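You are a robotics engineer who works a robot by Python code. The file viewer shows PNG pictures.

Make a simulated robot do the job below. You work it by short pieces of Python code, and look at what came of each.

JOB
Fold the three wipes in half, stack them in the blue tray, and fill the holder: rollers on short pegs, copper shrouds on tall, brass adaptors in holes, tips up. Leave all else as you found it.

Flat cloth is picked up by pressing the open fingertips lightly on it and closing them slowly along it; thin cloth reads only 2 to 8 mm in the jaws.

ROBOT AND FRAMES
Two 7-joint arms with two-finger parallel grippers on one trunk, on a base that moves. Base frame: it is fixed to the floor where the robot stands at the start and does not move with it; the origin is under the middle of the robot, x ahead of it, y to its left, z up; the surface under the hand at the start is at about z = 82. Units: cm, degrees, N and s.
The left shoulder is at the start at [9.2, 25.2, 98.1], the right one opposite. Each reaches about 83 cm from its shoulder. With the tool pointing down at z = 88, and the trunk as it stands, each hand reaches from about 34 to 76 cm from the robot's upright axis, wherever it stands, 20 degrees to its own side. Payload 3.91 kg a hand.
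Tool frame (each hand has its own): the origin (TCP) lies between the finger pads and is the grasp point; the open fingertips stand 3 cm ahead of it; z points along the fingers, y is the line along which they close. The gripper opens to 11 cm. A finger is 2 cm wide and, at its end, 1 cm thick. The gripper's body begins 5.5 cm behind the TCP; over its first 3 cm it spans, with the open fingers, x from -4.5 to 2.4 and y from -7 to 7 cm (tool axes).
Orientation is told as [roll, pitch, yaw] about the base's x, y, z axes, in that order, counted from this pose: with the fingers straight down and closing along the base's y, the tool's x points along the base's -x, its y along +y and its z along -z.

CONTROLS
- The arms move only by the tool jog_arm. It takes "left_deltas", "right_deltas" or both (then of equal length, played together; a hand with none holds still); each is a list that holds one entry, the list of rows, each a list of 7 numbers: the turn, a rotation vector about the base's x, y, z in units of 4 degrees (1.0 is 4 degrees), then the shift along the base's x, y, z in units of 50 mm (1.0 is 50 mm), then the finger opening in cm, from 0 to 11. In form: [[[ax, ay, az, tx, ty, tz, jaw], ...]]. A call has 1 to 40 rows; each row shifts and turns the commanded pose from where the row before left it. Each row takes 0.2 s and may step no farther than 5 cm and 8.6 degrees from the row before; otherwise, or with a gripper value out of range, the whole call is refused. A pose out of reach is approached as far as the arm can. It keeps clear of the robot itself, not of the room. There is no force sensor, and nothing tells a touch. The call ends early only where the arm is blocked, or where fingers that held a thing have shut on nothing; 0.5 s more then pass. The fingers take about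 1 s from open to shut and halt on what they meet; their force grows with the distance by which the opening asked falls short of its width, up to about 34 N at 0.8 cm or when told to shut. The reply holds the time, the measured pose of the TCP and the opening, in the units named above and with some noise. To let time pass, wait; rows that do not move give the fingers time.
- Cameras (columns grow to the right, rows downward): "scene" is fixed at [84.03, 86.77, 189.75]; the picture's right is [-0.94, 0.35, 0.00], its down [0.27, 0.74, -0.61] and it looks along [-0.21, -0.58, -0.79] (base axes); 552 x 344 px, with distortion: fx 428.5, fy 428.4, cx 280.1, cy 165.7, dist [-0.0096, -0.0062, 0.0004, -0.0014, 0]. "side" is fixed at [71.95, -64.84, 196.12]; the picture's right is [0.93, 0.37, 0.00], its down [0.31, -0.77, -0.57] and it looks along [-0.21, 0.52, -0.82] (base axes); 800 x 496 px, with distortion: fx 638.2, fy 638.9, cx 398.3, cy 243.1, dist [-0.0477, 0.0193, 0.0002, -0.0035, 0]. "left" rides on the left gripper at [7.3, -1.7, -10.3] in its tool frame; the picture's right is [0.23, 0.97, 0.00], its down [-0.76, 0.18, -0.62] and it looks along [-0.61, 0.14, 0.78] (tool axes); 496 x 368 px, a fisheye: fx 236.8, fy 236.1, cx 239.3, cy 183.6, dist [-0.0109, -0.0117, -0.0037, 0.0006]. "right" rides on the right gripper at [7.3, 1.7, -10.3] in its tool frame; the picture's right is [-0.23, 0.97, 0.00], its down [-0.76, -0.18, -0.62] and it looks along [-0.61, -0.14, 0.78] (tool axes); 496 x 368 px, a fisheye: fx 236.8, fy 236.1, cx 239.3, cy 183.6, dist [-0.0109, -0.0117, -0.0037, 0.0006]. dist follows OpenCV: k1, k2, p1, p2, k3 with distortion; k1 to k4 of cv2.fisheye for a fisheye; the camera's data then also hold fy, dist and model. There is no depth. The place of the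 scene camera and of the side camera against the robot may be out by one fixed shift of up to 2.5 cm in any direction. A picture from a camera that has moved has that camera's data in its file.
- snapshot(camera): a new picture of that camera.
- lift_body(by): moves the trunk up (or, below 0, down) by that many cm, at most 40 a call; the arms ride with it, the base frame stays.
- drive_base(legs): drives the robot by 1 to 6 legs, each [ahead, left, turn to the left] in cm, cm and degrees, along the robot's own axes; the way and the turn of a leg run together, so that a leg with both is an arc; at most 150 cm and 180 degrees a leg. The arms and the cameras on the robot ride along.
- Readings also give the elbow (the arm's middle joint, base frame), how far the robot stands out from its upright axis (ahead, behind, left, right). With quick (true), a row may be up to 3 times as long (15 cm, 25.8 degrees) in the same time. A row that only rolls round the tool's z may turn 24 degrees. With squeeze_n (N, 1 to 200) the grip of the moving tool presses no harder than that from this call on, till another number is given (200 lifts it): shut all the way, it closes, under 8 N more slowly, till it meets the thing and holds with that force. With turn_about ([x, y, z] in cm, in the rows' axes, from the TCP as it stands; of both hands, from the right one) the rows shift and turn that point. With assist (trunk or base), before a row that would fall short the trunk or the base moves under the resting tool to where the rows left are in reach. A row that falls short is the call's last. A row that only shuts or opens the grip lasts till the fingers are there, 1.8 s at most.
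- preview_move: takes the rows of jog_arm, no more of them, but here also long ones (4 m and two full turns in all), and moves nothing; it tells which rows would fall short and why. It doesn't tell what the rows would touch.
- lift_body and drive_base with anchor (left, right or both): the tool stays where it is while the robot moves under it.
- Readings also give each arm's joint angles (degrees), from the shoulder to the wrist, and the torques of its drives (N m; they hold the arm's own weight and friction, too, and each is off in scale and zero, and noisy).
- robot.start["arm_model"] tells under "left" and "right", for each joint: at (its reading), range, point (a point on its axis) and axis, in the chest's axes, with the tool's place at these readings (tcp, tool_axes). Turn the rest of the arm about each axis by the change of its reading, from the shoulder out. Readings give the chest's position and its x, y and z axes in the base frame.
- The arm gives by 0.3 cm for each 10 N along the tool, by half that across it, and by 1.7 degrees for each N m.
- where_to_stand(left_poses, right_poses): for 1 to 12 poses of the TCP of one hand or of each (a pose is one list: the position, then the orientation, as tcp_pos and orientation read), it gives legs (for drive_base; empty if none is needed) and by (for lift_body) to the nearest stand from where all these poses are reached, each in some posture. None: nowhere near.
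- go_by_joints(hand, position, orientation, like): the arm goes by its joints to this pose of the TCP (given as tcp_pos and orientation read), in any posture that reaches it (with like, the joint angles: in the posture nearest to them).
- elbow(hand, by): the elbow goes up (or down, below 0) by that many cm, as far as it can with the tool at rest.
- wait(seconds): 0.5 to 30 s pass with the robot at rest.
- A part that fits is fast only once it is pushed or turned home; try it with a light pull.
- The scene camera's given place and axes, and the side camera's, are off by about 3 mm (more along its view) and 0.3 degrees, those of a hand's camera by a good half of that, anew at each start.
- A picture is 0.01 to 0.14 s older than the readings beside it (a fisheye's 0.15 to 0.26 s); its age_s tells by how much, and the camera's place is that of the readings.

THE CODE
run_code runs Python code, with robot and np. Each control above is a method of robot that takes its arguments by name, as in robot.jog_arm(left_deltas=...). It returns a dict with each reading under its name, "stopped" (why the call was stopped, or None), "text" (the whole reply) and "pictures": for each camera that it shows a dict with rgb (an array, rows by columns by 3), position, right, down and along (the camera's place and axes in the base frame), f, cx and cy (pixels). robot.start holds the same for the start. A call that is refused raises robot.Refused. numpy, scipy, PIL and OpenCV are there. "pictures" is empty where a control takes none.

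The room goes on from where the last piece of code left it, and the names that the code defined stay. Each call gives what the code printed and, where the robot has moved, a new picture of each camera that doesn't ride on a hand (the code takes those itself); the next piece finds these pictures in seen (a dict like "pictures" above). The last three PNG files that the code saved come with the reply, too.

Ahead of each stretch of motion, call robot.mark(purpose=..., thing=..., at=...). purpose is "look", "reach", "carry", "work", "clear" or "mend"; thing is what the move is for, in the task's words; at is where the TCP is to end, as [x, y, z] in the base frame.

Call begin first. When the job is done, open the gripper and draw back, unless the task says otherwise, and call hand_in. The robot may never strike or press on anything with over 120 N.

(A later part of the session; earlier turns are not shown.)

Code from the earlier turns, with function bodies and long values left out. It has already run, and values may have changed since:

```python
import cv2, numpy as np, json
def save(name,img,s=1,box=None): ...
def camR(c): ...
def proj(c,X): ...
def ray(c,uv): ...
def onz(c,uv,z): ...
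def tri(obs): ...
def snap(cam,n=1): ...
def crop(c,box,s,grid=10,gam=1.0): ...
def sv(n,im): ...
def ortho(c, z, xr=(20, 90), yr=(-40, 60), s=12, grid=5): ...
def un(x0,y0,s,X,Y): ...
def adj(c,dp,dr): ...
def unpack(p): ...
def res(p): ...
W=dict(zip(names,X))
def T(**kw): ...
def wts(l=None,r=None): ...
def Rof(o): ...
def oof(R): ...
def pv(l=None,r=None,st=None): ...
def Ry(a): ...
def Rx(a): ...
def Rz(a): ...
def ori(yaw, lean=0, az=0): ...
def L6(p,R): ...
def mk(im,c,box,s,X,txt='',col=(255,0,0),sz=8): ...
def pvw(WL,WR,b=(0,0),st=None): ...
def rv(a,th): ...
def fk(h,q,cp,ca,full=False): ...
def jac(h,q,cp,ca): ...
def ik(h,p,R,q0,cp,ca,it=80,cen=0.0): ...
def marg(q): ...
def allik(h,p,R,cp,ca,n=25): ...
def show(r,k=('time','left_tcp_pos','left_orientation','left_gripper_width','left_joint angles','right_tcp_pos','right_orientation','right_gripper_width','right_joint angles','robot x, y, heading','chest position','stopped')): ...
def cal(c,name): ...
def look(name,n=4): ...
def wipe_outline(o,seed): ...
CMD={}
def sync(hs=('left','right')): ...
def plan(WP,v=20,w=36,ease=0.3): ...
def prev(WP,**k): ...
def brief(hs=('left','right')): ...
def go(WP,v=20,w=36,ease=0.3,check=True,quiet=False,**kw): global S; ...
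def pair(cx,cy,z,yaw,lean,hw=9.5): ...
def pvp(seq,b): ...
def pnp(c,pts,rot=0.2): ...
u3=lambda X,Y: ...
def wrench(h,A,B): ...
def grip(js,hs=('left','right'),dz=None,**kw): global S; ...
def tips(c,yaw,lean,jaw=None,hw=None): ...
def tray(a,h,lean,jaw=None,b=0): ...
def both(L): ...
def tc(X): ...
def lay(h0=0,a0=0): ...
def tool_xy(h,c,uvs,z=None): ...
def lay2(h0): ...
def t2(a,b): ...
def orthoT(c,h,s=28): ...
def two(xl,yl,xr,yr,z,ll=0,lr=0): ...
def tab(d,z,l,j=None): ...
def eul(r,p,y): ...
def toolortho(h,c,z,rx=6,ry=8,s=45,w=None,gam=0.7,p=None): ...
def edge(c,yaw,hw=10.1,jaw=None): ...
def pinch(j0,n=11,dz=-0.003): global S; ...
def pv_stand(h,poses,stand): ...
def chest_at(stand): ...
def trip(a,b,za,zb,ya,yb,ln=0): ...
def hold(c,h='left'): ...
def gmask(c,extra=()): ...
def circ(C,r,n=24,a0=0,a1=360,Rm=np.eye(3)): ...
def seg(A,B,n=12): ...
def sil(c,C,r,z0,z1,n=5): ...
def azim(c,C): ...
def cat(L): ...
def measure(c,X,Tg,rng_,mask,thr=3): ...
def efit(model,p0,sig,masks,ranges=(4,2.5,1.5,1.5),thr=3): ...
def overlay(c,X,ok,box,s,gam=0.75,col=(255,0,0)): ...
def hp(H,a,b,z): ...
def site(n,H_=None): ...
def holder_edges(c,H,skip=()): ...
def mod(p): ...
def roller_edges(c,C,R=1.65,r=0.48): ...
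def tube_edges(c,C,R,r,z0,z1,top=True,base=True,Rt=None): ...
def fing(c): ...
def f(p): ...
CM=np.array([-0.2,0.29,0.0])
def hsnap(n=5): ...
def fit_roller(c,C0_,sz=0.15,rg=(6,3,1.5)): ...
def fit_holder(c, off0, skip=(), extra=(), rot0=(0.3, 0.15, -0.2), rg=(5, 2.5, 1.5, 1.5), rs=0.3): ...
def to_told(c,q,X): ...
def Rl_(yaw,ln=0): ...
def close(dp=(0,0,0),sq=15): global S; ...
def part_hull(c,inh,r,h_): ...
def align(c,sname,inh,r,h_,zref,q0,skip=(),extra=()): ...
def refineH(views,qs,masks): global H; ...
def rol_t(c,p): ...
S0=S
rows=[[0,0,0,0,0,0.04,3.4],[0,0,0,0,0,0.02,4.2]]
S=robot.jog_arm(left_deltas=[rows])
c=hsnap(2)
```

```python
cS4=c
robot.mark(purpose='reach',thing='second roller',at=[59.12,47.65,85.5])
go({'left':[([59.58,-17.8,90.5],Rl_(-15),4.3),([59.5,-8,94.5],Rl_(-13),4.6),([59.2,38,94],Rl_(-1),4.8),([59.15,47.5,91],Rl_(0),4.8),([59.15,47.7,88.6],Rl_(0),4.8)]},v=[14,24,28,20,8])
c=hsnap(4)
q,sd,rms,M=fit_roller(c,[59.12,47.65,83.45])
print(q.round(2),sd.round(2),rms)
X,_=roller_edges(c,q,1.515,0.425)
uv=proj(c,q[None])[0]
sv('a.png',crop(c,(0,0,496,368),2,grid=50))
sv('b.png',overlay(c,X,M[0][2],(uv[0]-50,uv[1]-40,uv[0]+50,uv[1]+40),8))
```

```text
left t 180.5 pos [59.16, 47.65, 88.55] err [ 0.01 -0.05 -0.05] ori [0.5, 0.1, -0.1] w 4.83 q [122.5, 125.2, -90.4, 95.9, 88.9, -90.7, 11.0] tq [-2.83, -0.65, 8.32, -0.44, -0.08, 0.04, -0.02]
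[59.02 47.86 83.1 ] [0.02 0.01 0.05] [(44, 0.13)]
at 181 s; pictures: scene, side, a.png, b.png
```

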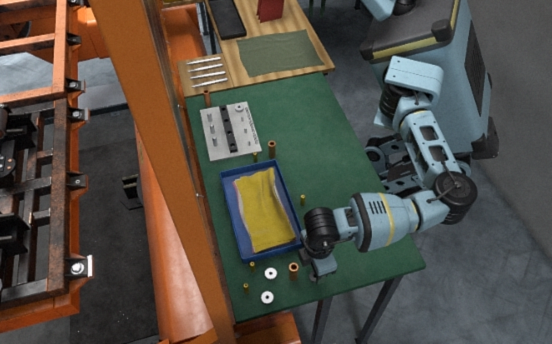

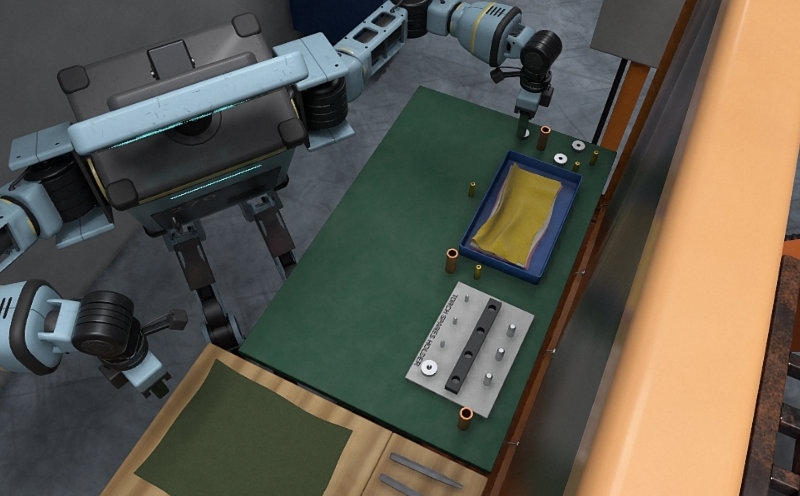

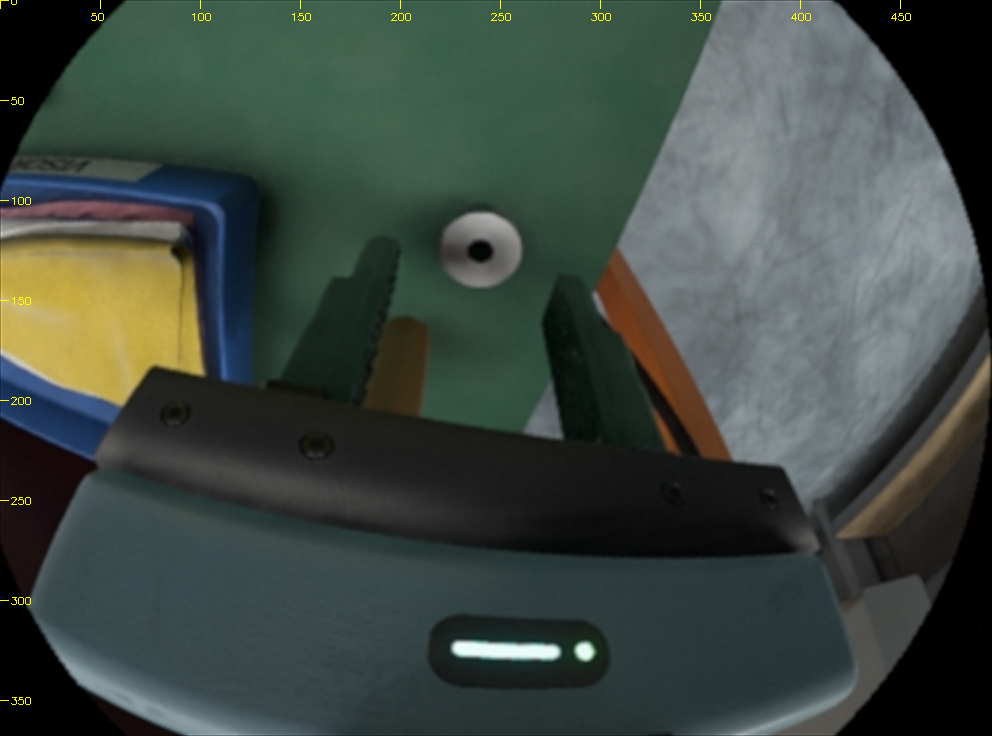

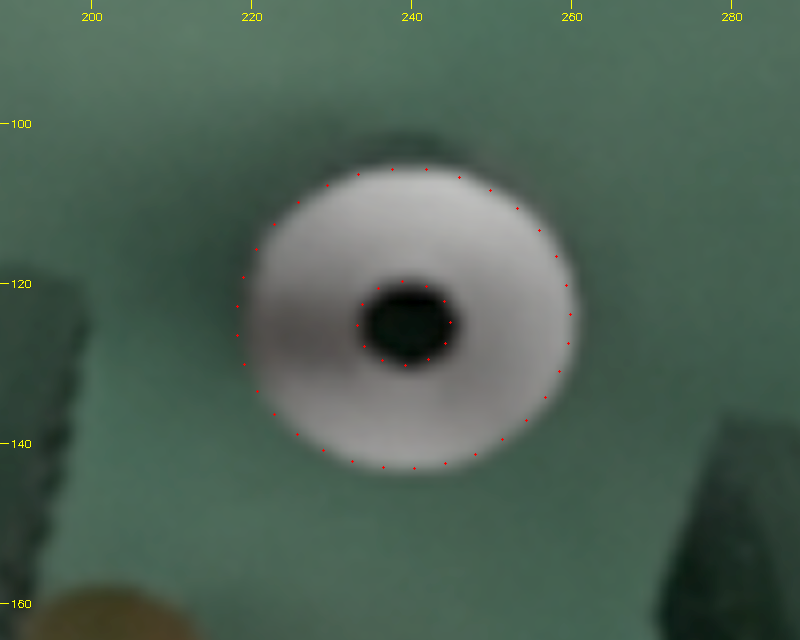

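```python
c_h=c;S0=S
go({'left':[([58.98,47.9,85.45],None,4.0)]},v=6)
print(wrench('left',S0,S))
c=hsnap(4)
q,sd,rms,M=fit_roller(c,[58.98,47.85,83.3])
print(q.round(2),sd.round(2),rms)
p1=proj(c_h,fit_roller(c_h,[59.02,47.86,83.1])[0][None])[0]; p2=proj(c,q[None])[0]
X,_=roller_edges(c,q,1.515,0.425)
uv=proj(c,q[None])[0].round()
sv('b.png',overlay(c,X,M[0][2],(uv[0]-50,uv[1]-40,uv[0]+50,uv[1]+40),8))
```

```text
left t 181.9 pos [58.96, 47.78, 85.48] err [-0.02 -0.12  0.03] ori [0.5, 0.1, -0.2] w 4.1 q [124.4, 125.3, -96.4, 95.6, 87.3, -86.6, 10.7] tq [-3.76, -0.42, 8.53, 0.0, -0.03, -0.04, -0.06]
(array([ 1.9,  0.5, -1.3]), array([-0.93,  0.23,  0.21,  0.44,  0.05, -0.08, -0.04]))
[59.01 47.84 83.32] [0.02 0.01 0.04] [(37, 0.16)]
at 182 s; pictures: scene, side, b.png
```

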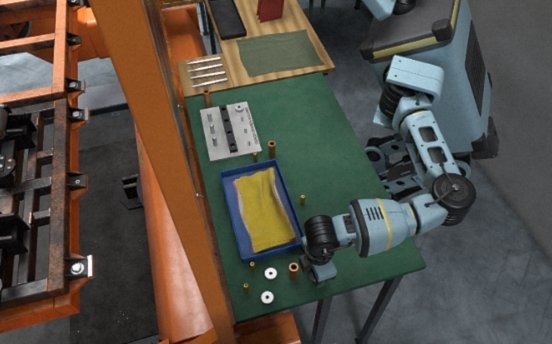

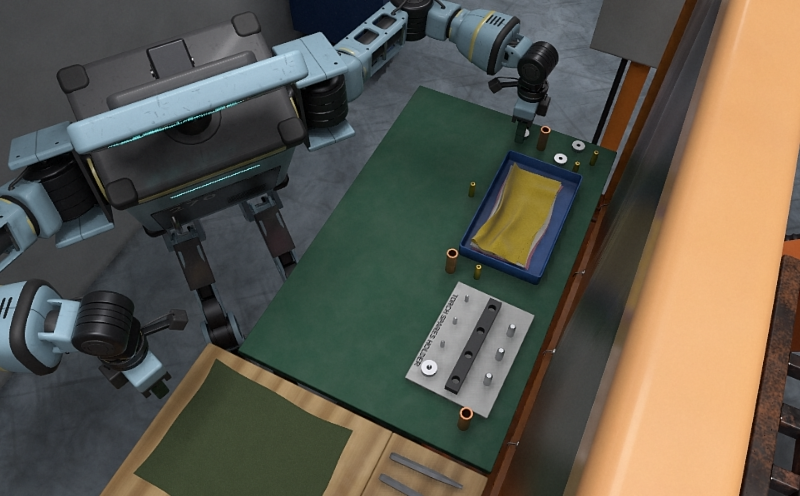

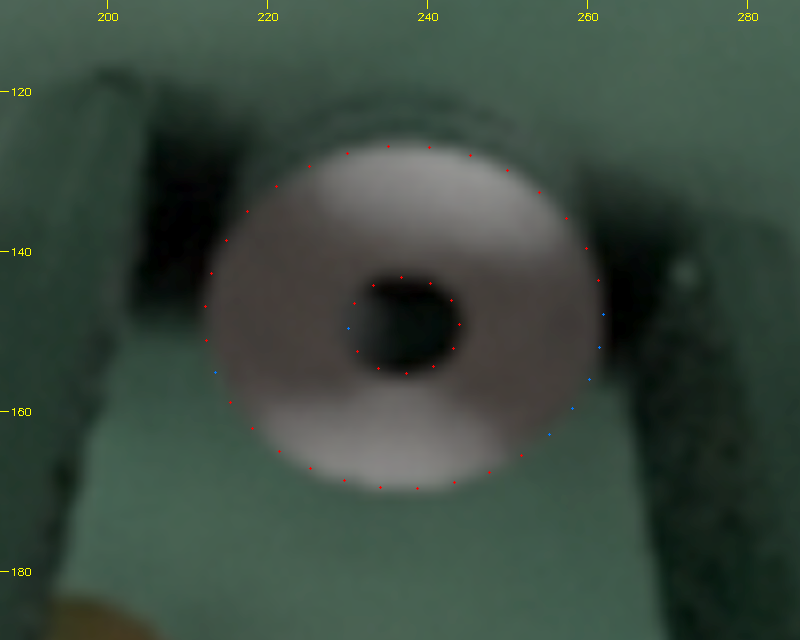

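```python
print(tri([(c_h,p1),(c,p2)]))
c_b=c
close(np.array([0.03,0.03,-0.2]),15)
print(wrench('left',S0,S))
c=hsnap(4)
q,sd,rms,M=fit_roller(c,[58.98,47.85,83.3],sz=0.05)
print(q.round(2),sd.round(2),rms,'inh',(c['R'].T@(q-c['p'])).round(2))
X,_=roller_edges(c,q,1.515,0.425)
uv=proj(c,q[None])[0].round()
sv('b.png',overlay(c,X,M[0][2],(uv[0]-50,uv[1]-40,uv[0]+50,uv[1]+40),8))
```

```text
(array([58.62, 47.76, 84.01]), [array([-0., -0.]), array([0.1, 0. ])])
left t 183.1 pos [59.03, 47.87, 85.26] err [ 0.02 -0.06  0.01] ori [0.5, 0.1, -0.2] w 2.83 q [124.4, 125.2, -96.8, 95.3, 87.4, -86.2, 10.5] tq [-3.79, -0.27, 8.43, 0.01, 0.0, 0.02, -0.12]
(array([ 2.1,  0.5, -1.2]), array([-0.96,  0.38,  0.11,  0.45,  0.08, -0.02, -0.1 ]))
[59.02 47.89 83.3 ] [0.02 0.01 0.04] [(27, 0.26)] inh [ 0.01 -0.    1.96]
at 183 s; pictures: scene, side, b.png
```

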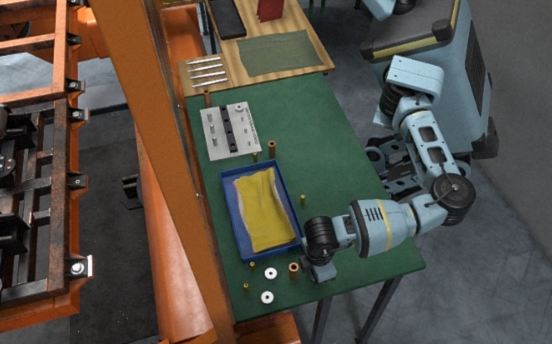

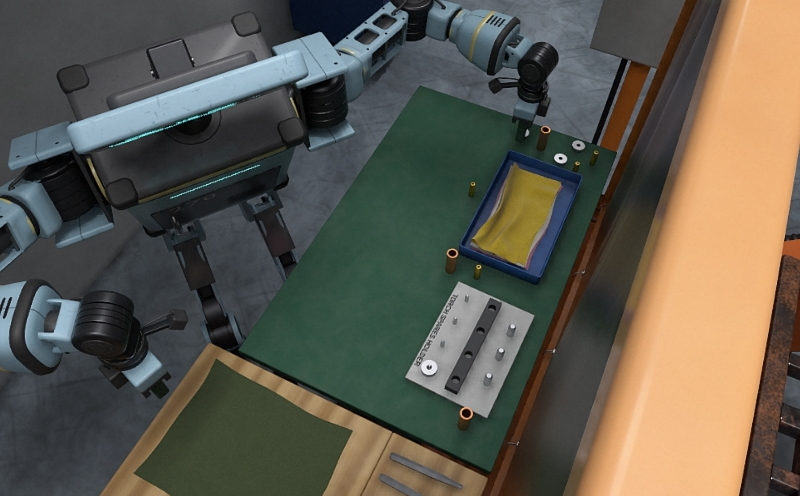

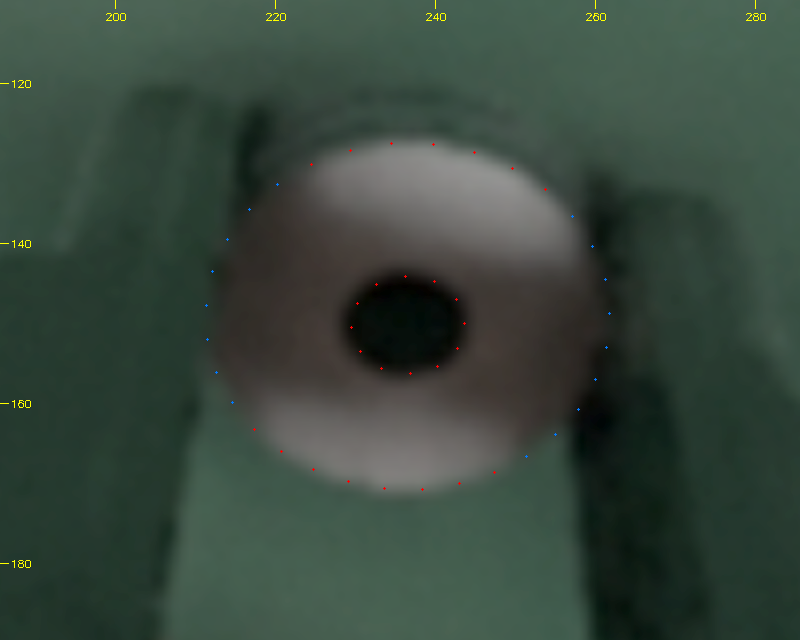

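```python
inh=c['R'].T@(q-c['p']); cG=c
def rhull(n,r=1.65): 
    C=site(n); return np.vstack([circ(C,r,16)[0],circ(C+[0,0,1.25],r,16)[0]])
q4,sd,rms,M=fit_holder(cS4,[0,0,-0.3],skip=('s4',),extra=[rhull('s4')],rot0=(0.25,0.5,-0.15))
print(q4.round(2),sd.round(2),rms)
for n in('s4','s3','s2','s1'): print(n,site(n).round(2),to_told(cS4,q4,[*site(n)[:2],84.5]).round(2))
qq=fit_roller(cS4,[59.5,-17.98,84.4],sz=0.05); print(qq[0].round(2),qq[2])
print(cS4['p'])
```

```text
[ 0.05 -0.03 -0.53  0.34  0.56 -0.12] [0.02 0.02 0.03 0.07 0.11 0.04] [(121, 0.13)]
s4 [ 59.39 -17.94  82.86] [ 59.45 -17.97  85.1 ]
s3 [ 59.97 -12.36  82.86] [ 60.02 -12.39  85.08]
s2 [60.55 -6.79 82.86] [60.59 -6.81 85.05]
s1 [61.14 -1.21 82.86] [61.17 -1.24 85.02]
[ 59.41 -17.92  84.54] [(38, 0.37)]
[ 59.55 -17.98  86.46]
at 183 s; pictures: none, as the robot has not moved
```

```python
YH=-15
def hover_for(Xs,zt,inh,R):
    o=R@inh; return np.array([Xs[0]-o[0]+0.03,Xs[1]-o[1]+0.06,zt])
RH=Rl_(YH)
P=hover_for([60.02,-12.39],89.3,inh,RH); print(P)
robot.mark(purpose='carry',thing='second roller onto short peg',at=[*P[:2],86.5])
go({'left':[([59.03,47.6,89.5],),([59.2,39,93.5],Rl_(-1)),([59.9,-2,94],Rl_(-13)),(P+[0,0.3,2.0],RH),(P,RH)]},v=[12,22,26,18,5])
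cs=[]
for i in range(4):
    r=robot.snapshot(camera='left'); k=r['pictures']['left']; print(r.get('time'),k.get('age_s'),np.round(k['position'],2))
    k=hold(k); k['position']=k['position']+k['R']@CM; cs.append(k)
for k in cs:
    q,sd,rms,M,Xs,bot=align(k,'s3',inh,1.5,1.2,84.9,np.array([0,0,-0.4,.3,.5,-.15]),skip=('s4',),extra=[rhull('s4')])
    print(q.round(2),rms,Xs.round(2),bot.round(2))
sv('a.png',crop(cs[-1],(100,40,400,240),3,grid=50))
```

```text
[ 60.05 -12.34  89.3 ]
left t 188.1 pos [60.03, -12.43, 89.24] err [-0.02 -0.09 -0.06] ori [0.5, 0.2, -14.8] w 2.83 q [117.8, 46.1, -84.4, 93.4, 87.8, -93.8, 72.8] tq [18.59, 0.4, 8.55, -0.21, 0.03, -0.04, -0.07]
None 0.242 [ 52.61 -12.37  99.59]
None 0.242 [ 52.61 -12.37  99.59]
None 0.242 [ 52.61 -12.37  99.59]
None 0.242 [ 52.61 -12.37  99.59]
[ 0.04  0.03 -0.25  0.21  0.73 -0.25] [(122, 0.13)] [ 60.12 -12.42  85.24] [ 60.02 -12.41  86.08]
[ 0.04  0.01 -0.26  0.25  0.73 -0.25] [(120, 0.13)] [ 60.12 -12.41  85.25] [ 60.02 -12.41  86.08]
[ 0.04  0.04 -0.25  0.19  0.73 -0.26] [(122, 0.13)] [ 60.12 -12.42  85.25] [ 60.02 -12.41  86.08]
[ 0.03  0.03 -0.25  0.22  0.73 -0.25] [(123, 0.13)] [ 60.12 -12.41  85.24] [ 60.02 -12.41  86.08]
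at 188 s; pictures: scene, side, a.png
```

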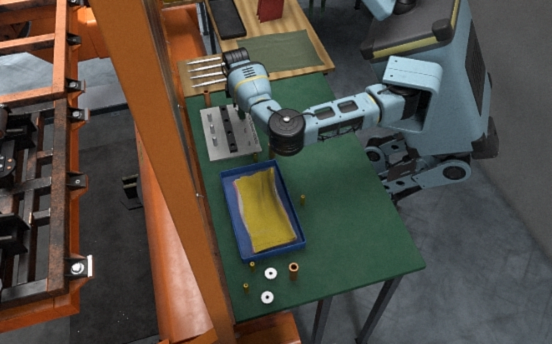

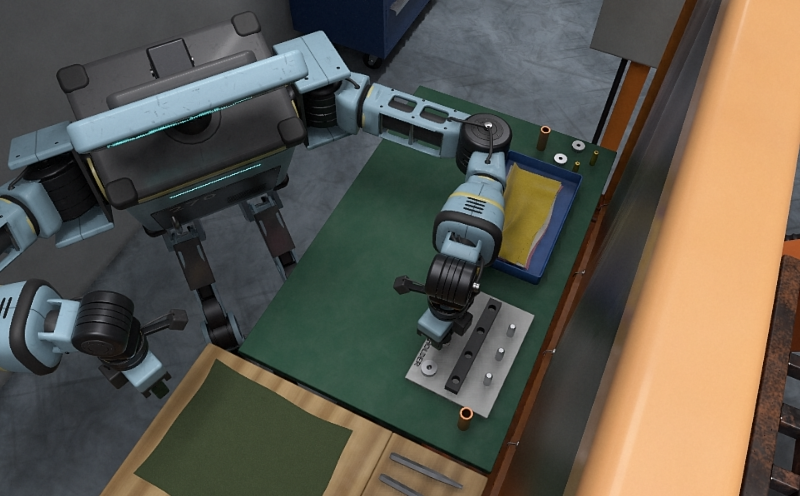

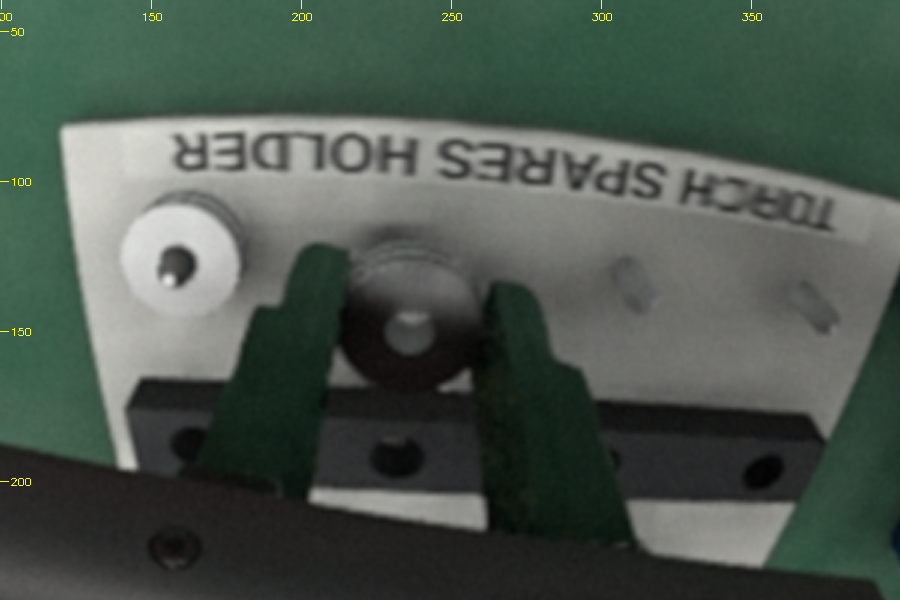

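```python
S=robot.wait(seconds=0.5); brief(['left'])
c=hsnap(4)
q,sd,rms,M,Xs,bot=align(c,'s3',inh,1.5,1.2,84.9,np.array([0,0,-0.4,.3,.5,-.15]),skip=('s4',),extra=[rhull('s4')])
print(q.round(2),sd.round(2),rms,Xs.round(2),bot.round(2))
qr,sd,rms,M=fit_roller(c,c['p']+c['R']@inh,sz=0.03,rg=(3,1.5)); print((c['R'].T@(qr-c['p'])).round(2),rms)
```

```text
left t 188.6 pos [60.03, -12.43, 89.26] err [-0.02 -0.09 -0.04] ori [0.5, 0.2, -14.8] w 2.83 q [117.8, 46.1, -84.4, 93.4, 87.8, -93.8, 72.8] tq [18.36, 0.39, 8.49, -0.07, -0.02, 0.02, -0.07]
[ 0.04  0.04 -0.25  0.22  0.71 -0.25] [0.03 0.03 0.03 0.07 0.13 0.05] [(125, 0.13)] [ 60.11 -12.42  85.24] [ 60.02 -12.41  86.1 ]
[-0.01 -0.01  1.96] [(21, 0.3)]
at 189 s; pictures: scene, side
```

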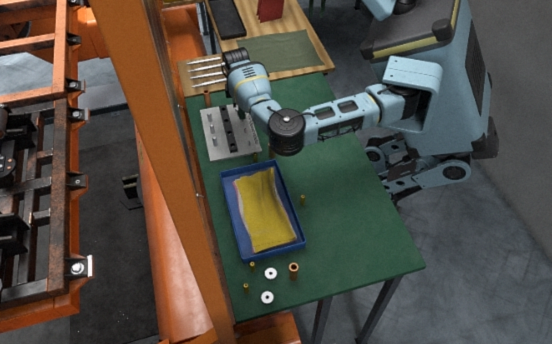

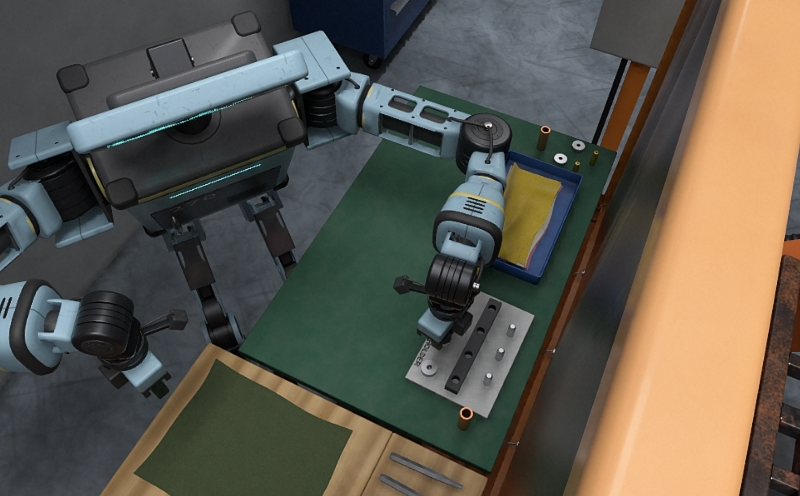

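```python
S0=S
P=CMD['left'][0]+[0.07,0.0,0]
go({'left':[([*P[:2],88.8],),([*P[:2],87.6],)]},v=[3,2])
print(wrench('left',S0,S))
c=hsnap(3)
q,sd,rms,M,Xs,bot=align(c,'s3',inh,1.5,1.2,84.9,q,skip=('s4',),extra=[rhull('s4')])
print(q.round(2),sd.round(2),rms,Xs.round(2),bot.round(2))
sv('b.png',crop(c,(180,90,300,190),8,gam=0.6))
```

```text
left t 190.1 pos [60.12, -12.42, 87.58] err [-0.   -0.08 -0.02] ori [0.5, 0.2, -14.8] w 2.83 q [116.1, 46.0, -84.8, 93.1, 86.5, -92.2, 72.5] tq [17.9, 0.37, 8.33, -0.16, -0.1, 0.07, -0.08]
(array([-0.3,  0.3,  1. ]), array([-0.46, -0.02, -0.16, -0.09, -0.08,  0.05, -0.01]))
[ 0.07  0.04 -0.13  0.19  0.85 -0.24] [0.03 0.03 0.02 0.07 0.12 0.05] [(112, 0.13)] [ 60.1  -12.42  85.14] [ 60.11 -12.4   84.42]
at 190 s; pictures: scene, side, b.png
```

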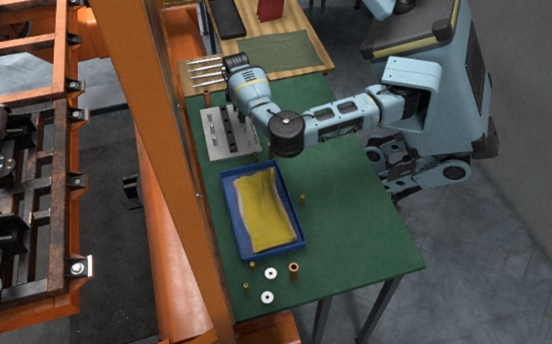

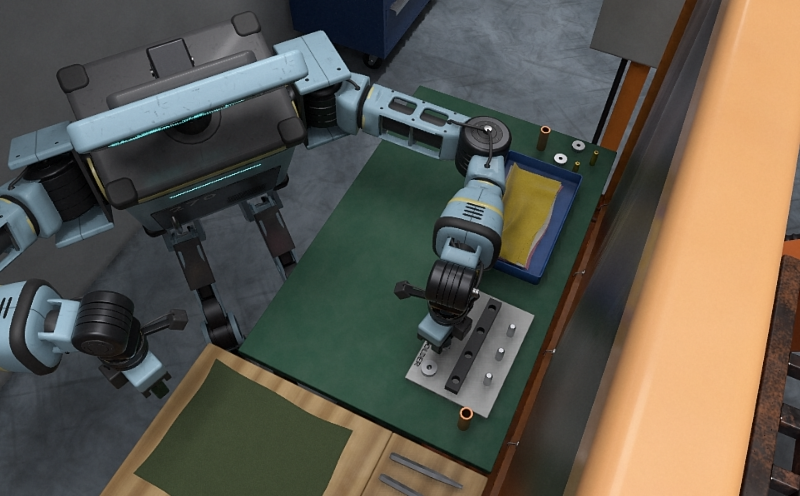

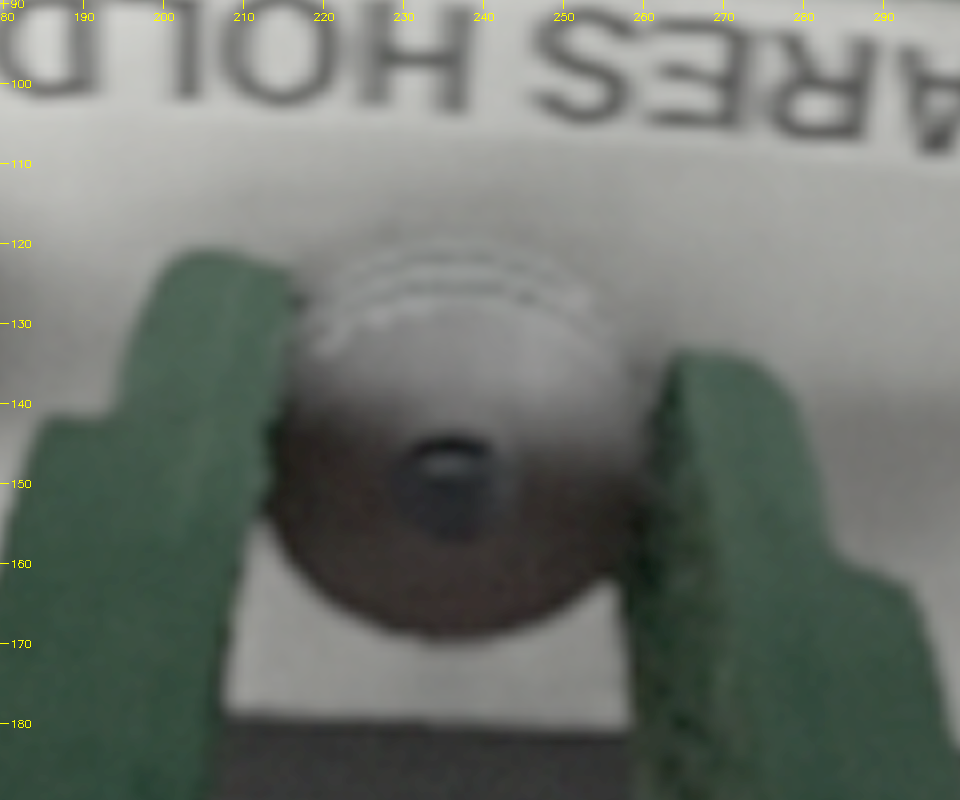

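```python
go({'left':[([*P[:2],86.25],)]},v=2.5)
print(wrench('left',S0,S))
c=hsnap(3)
sv('b.png',crop(c,(180,90,300,190),8,gam=0.6))
print(pv([[60.1,-12.3,92,Rl_(-15)],[69,36,94,Rl_(-1)],[69.5,43.1,88.6,Rl_(0)],[69.5,43.1,85.3,Rl_(0)]]))
```

```text
left t 191.3 pos [60.14, -12.43, 86.41] err [ 0.02 -0.09  0.16] ori [0.5, 0.1, -14.8] w 2.83 q [114.8, 46.0, -85.0, 93.0, 85.6, -91.1, 72.4] tq [16.07, 1.01, 7.63, 0.41, -0.06, 0.24, -0.03]
(array([ 0.8, -1.2,  3.3]), array([-2.29,  0.62, -0.86,  0.48, -0.04,  0.22,  0.04]))
every row is in reach
at 191 s; pictures: scene, side, b.png
```

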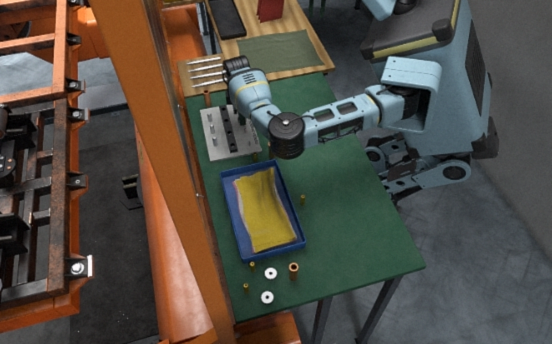

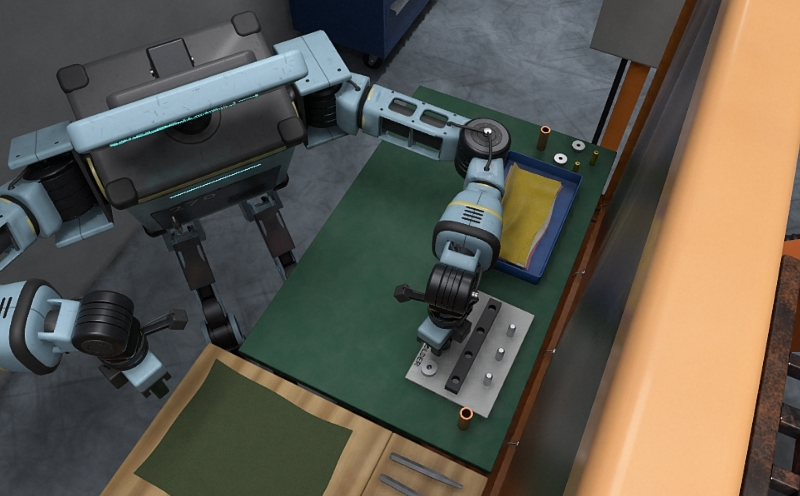

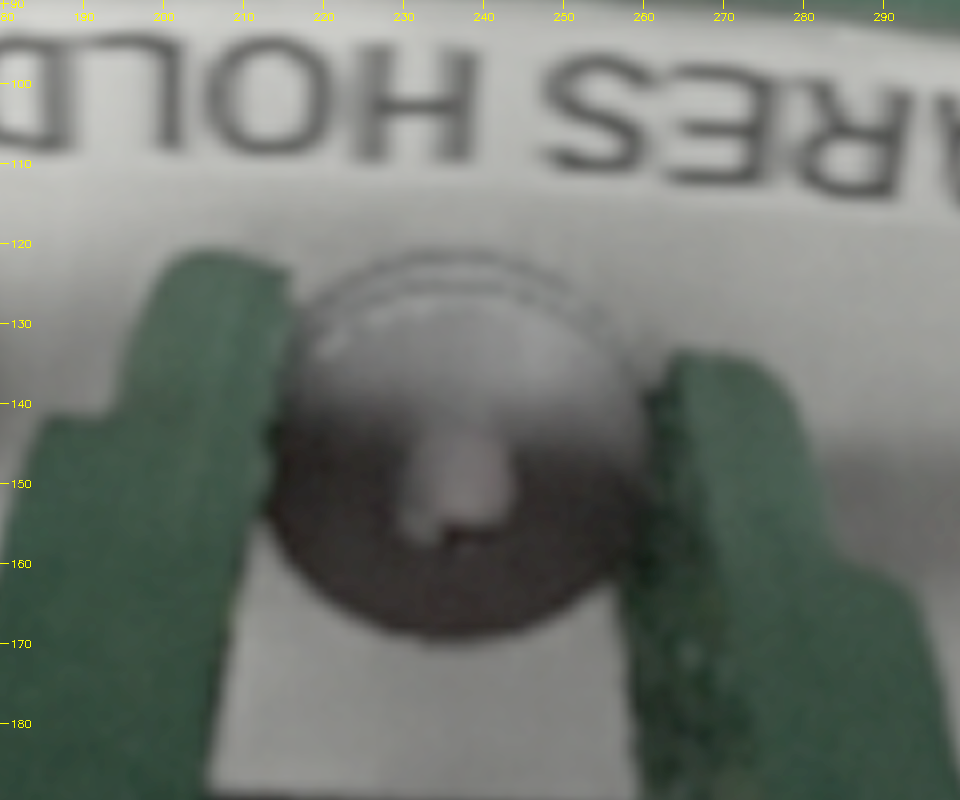

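```python
def release(j,dz=0.2,thing=''):
    global S
    w=S['left_gripper_width']
    robot.mark(purpose='clear',thing=thing,at=[float(v) for v in CMD['left'][0]+[0,0,4]])
    rows=[[0,0,0,0,0,dz/5,float((w+j)/2)],[0,0,0,0,0,0,float(j)]]
    S=robot.jog_arm(left_deltas=[rows]); CMD['left'][0]=CMD['left'][0]+[0,0,dz]; CMD['left'][2]=j; brief(['left'])
release(4.0,0.2,'second roller on short peg')
robot.mark(purpose='reach',thing='third roller',at=[69.5,43.1,85.3])
go({'left':[([60.15,-12.2,90.5],Rl_(-15),4.0),([61.5,-3,94.5],Rl_(-13),4.1),([68.7,35,94.3],Rl_(-1),4.2),([69.5,42.9,91.5],Rl_(0),4.2),([69.52,43.15,88.3],Rl_(0),4.2)]},v=[14,24,28,20,8])
c=hsnap(4)
q,sd,rms,M=fit_roller(c,[69.55,43.1,83.3],sz=0.05)
print(q.round(2),sd.round(2),rms)
X,_=roller_edges(c,q,1.515,0.425)
uv=proj(c,q[None])[0].round()
sv('a.png',crop(c,(0,0,496,368),2,grid=50))
sv('b.png',overlay(c,X,M[0][2],(uv[0]-50,uv[1]-40,uv[0]+50,uv[1]+40),8))
```

```text
left t 192.0 pos [60.12, -12.43, 86.39] err [-0.   -0.09 -0.06] ori [0.4, 0.1, -14.8] w 4.03 q [114.8, 46.0, -85.0, 93.1, 85.5, -91.1, 72.5] tq [18.33, 0.89, 8.31, -0.06, 0.02, -0.02, -0.09]
left t 196.4 pos [69.6, 43.05, 88.25] err [ 0.08 -0.1  -0.05] ori [0.3, 0.3, -0.3] w 4.03 q [119.2, 105.7, -89.6, 77.5, 90.7, -88.8, 12.0] tq [1.93, 0.76, 7.99, -0.62, -0.06, 0.01, -0.03]
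[69.56 43.03 83.19] [0.02 0.01 0.04] [(44, 0.24)]
at 196 s; pictures: scene, side, a.png, b.png
```

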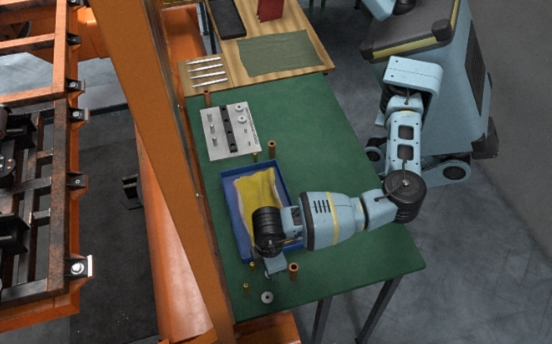

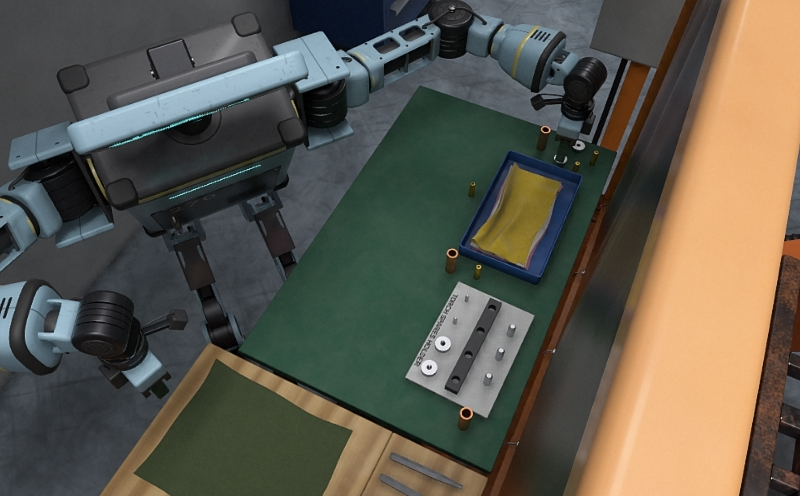

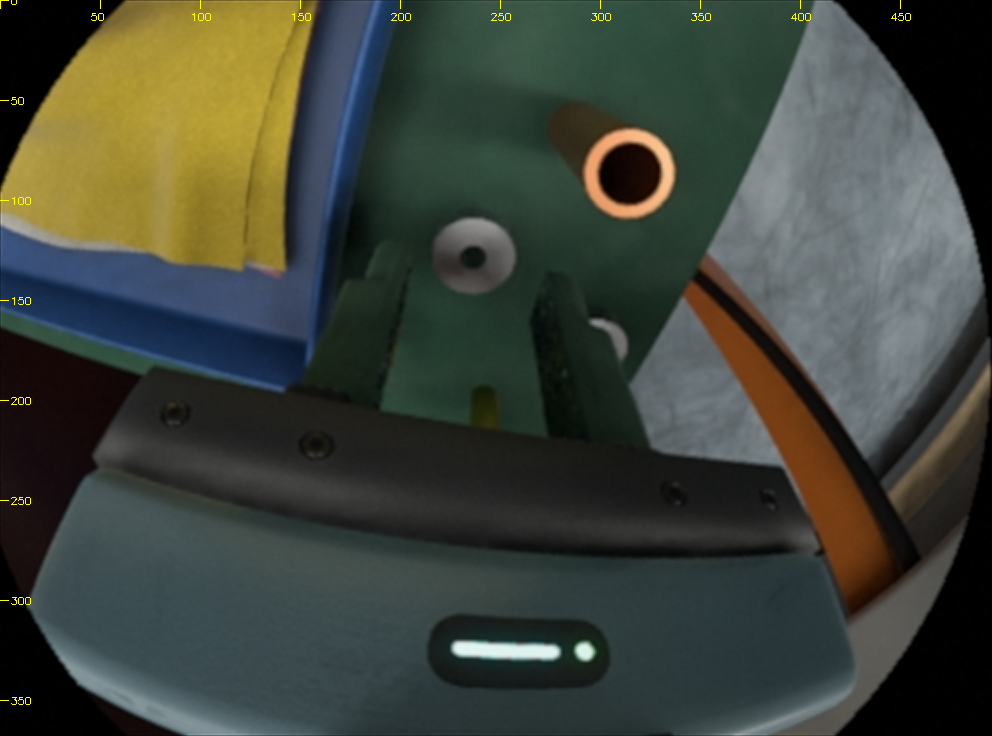

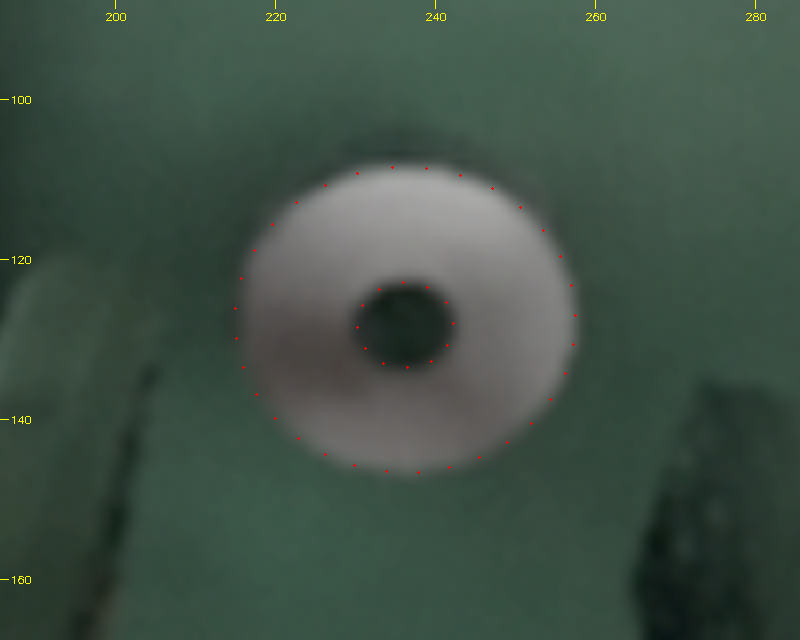

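```python
c_ro2h=c;S0=S
go({'left':[([69.5,43.13,85.27],None,4.0)]},v=5.5)
print(wrench('left',S0,S))
if S['left_tcp_pos'][2]<85.5:
    close(np.zeros(3),15)
c=hsnap(4)
q,sd,rms,M=fit_roller(c,[69.56,43.03,83.3],sz=0.05)
inh=c['R'].T@(q-c['p'])
print(q.round(2),sd.round(2),rms,'inh',inh.round(2))
X,_=roller_edges(c,q,1.515,0.425)
uv=proj(c,q[None])[0].round()
sv('b.png',overlay(c,X,M[0][2],(uv[0]-50,uv[1]-40,uv[0]+50,uv[1]+40),8))
```

```text
left t 197.7 pos [69.5, 42.99, 85.25] err [ 0.   -0.14 -0.02] ori [0.3, 0.3, -0.3] w 4.03 q [117.6, 105.4, -93.9, 77.5, 92.4, -83.2, 12.1] tq [1.98, 1.38, 7.82, -0.84, -0.04, 0.05, -0.03]
(array([ 0.5, -0.8, -0.4]), array([ 0.05,  0.62, -0.17, -0.22,  0.02,  0.04,  0.  ]))
left t 198.7 pos [69.53, 43.05, 85.27] err [ 0.03 -0.08  0.  ] ori [0.3, 0.3, 0.0] w 2.9 q [117.5, 105.4, -93.9, 77.4, 92.5, -83.2, 12.3] tq [2.19, 1.96, 7.92, -0.65, -0.03, 0.05, -0.09]
[69.55 43.05 83.31] [0.02 0.01 0.04] [(26, 0.22)] inh [-0.03 -0.01  1.96]
at 199 s; pictures: scene, side, b.png
```

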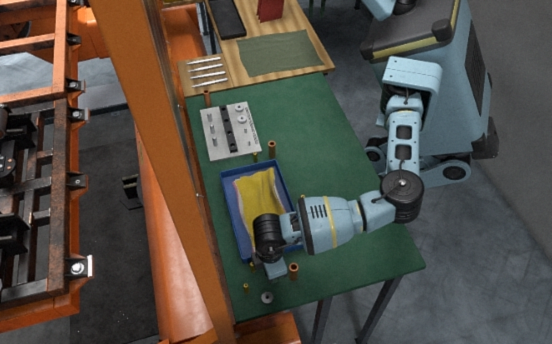

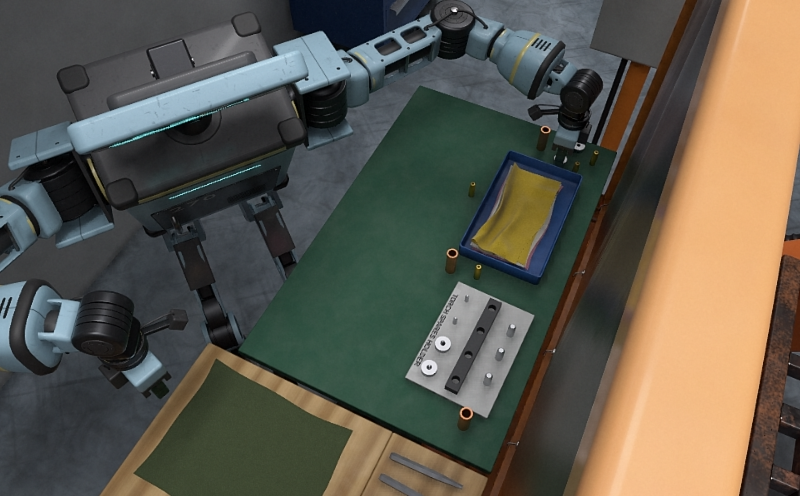

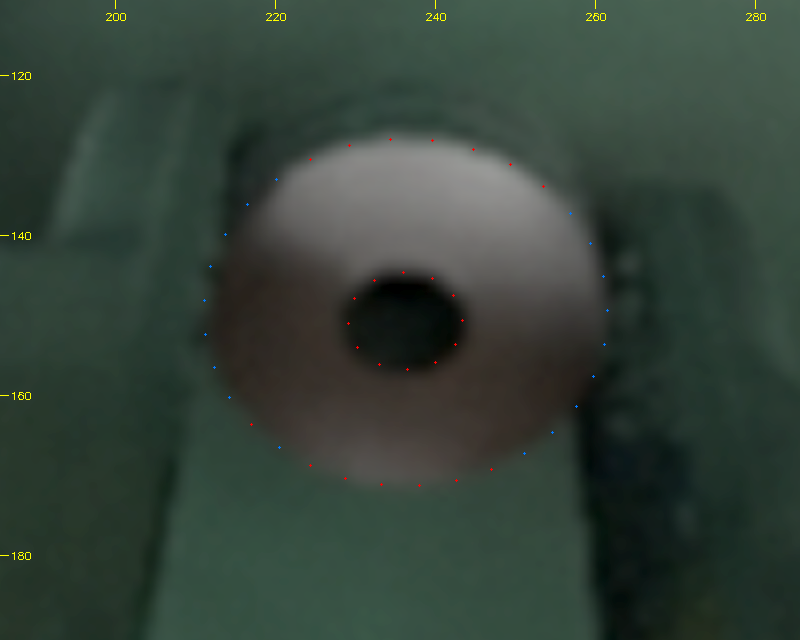

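```python
def hover_for(Xs,zt,inh,R,e=(0.0,0.08)):
    o=R@inh; return np.array([Xs[0]-o[0]+e[0],Xs[1]-o[1]+e[1],zt])
P=hover_for(site('s2')[:2]+[0.13,-0.055],89.1,inh,RH); print(P)
robot.mark(purpose='carry',thing='third roller onto short peg',at=[*P[:2],86.4])
go({'left':[([69.5,43.0,89.8],),([68.3,34.5,93.3],Rl_(-1)),([61.9,2.5,93.6],Rl_(-13)),(P+[0.03,0.3,2.0],RH),(P,RH)]},v=[12,22,26,18,5])
c=hsnap(4)
done=['s4','s3']
q,sd,rms,M,Xs,bot=align(c,'s2',inh,1.5,1.2,84.9,np.array([0.04,0.03,-0.25,.22,.7,-.25]),skip=done,extra=[rhull(n) for n in done])
print(q.round(2),sd.round(2),rms,Xs.round(2),bot.round(2))
qr,sd,rms,M=fit_roller(c,c['p']+c['R']@inh,sz=0.03,rg=(3,1.5)); print((c['R'].T@(qr-c['p'])).round(2),rms)
sv('a.png',crop(c,(100,40,400,240),3,grid=50))
```

```text
[60.65 -6.76 89.1 ]
left t 202.9 pos [60.66, -6.89, 89.03] err [ 0.01 -0.13 -0.07] ori [0.3, 0.3, -14.9] w 2.9 q [117.6, 55.4, -84.8, 100.5, 88.6, -92.9, 70.5] tq [16.12, 0.37, 8.39, -0.25, -0.06, 0.07, -0.07]
[ 0.04  0.04 -0.04  0.2   0.75 -0.25] [0.04 0.04 0.03 0.09 0.14 0.06] [(94, 0.13)] [60.7  -6.84 85.03] [60.68 -6.89 85.87]
[-0.01 -0.03  1.96] [(18, 0.24)]
at 203 s; pictures: scene, side, a.png
```

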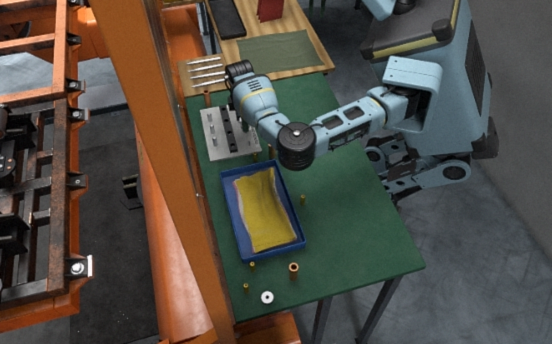

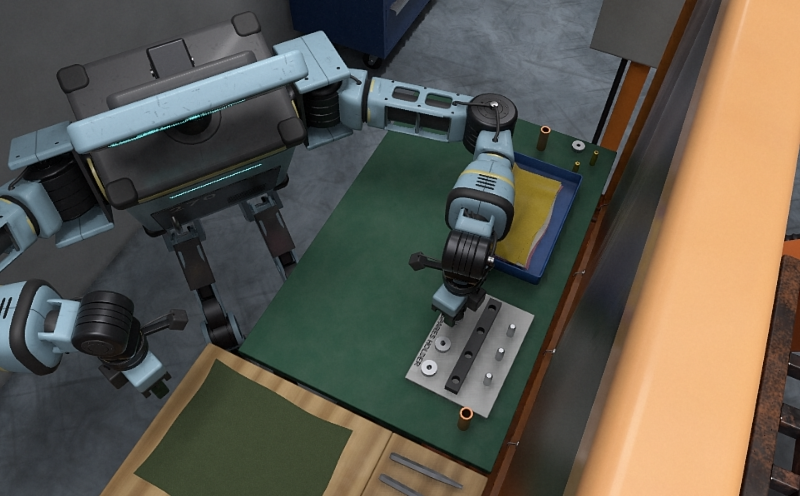

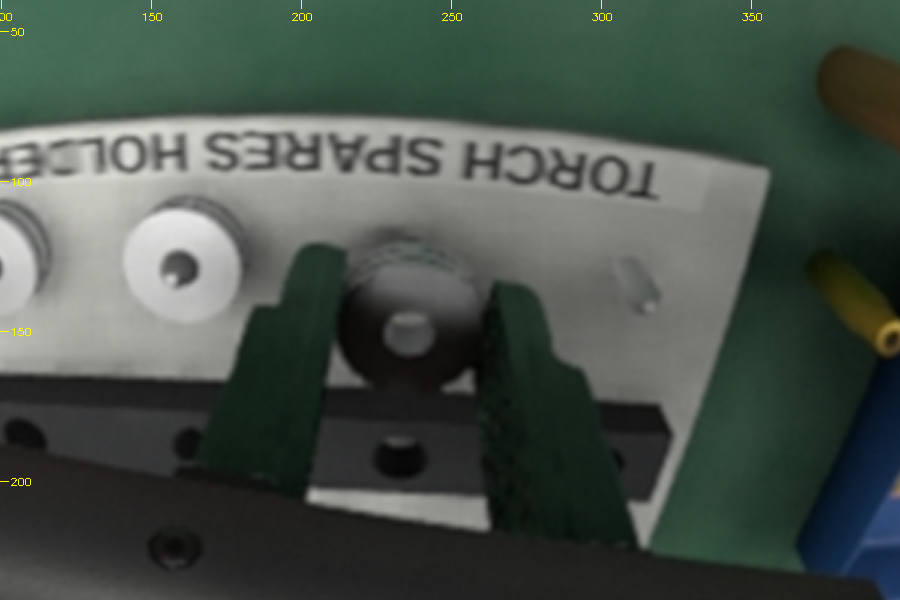

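```python
S0=S
P=CMD['left'][0]+[0.03,0.05,0]
go({'left':[([*P[:2],88.6],),([*P[:2],87.4],)]},v=[3,2.2])
F=wrench('left',S0,S); print(F)
e=np.array(S['left_tcp_pos'])-CMD['left'][0]
if e[2]<0.08 and np.abs(F[0]).max()<3.5:
    go({'left':[([*P[:2],86.2],)]},v=2.5); print(wrench('left',S0,S))
c=hsnap(3)
sv('b.png',crop(c,(180,90,300,190),8,gam=0.6))
print(pv([[60.7,-6.7,92,Rl_(-15)],[71.5,41,94,Rl_(-1)],[72.55,48.8,88.3,Rl_(0)],[72.55,48.8,85.2,Rl_(0)]]))
```

```text
left t 204.4 pos [60.69, -6.83, 87.36] err [ 0.01 -0.12 -0.04] ori [0.3, 0.3, -14.9] w 2.9 q [115.9, 55.5, -85.3, 100.5, 87.3, -91.2, 70.3] tq [15.83, 0.45, 8.43, -0.02, -0.07, 0.09, -0.05]
(array([ 0.5, -0.3,  0.1]), array([-0.29,  0.08,  0.04,  0.23, -0.01,  0.02,  0.02]))
left t 205.5 pos [60.7, -6.78, 86.36] err [ 0.02 -0.07  0.16] ori [0.3, 0.3, -14.9] w 2.9 q [114.7, 55.5, -85.5, 100.4, 86.4, -90.1, 70.2] tq [13.38, 1.24, 7.03, -0.05, -0.15, 0.33, -0.07]
(array([ 0.2, -1.4,  4.7]), array([-2.74,  0.87, -1.36,  0.2 , -0.09,  0.26,  0.  ]))
every row is in reach
at 206 s; pictures: scene, side, b.png
```

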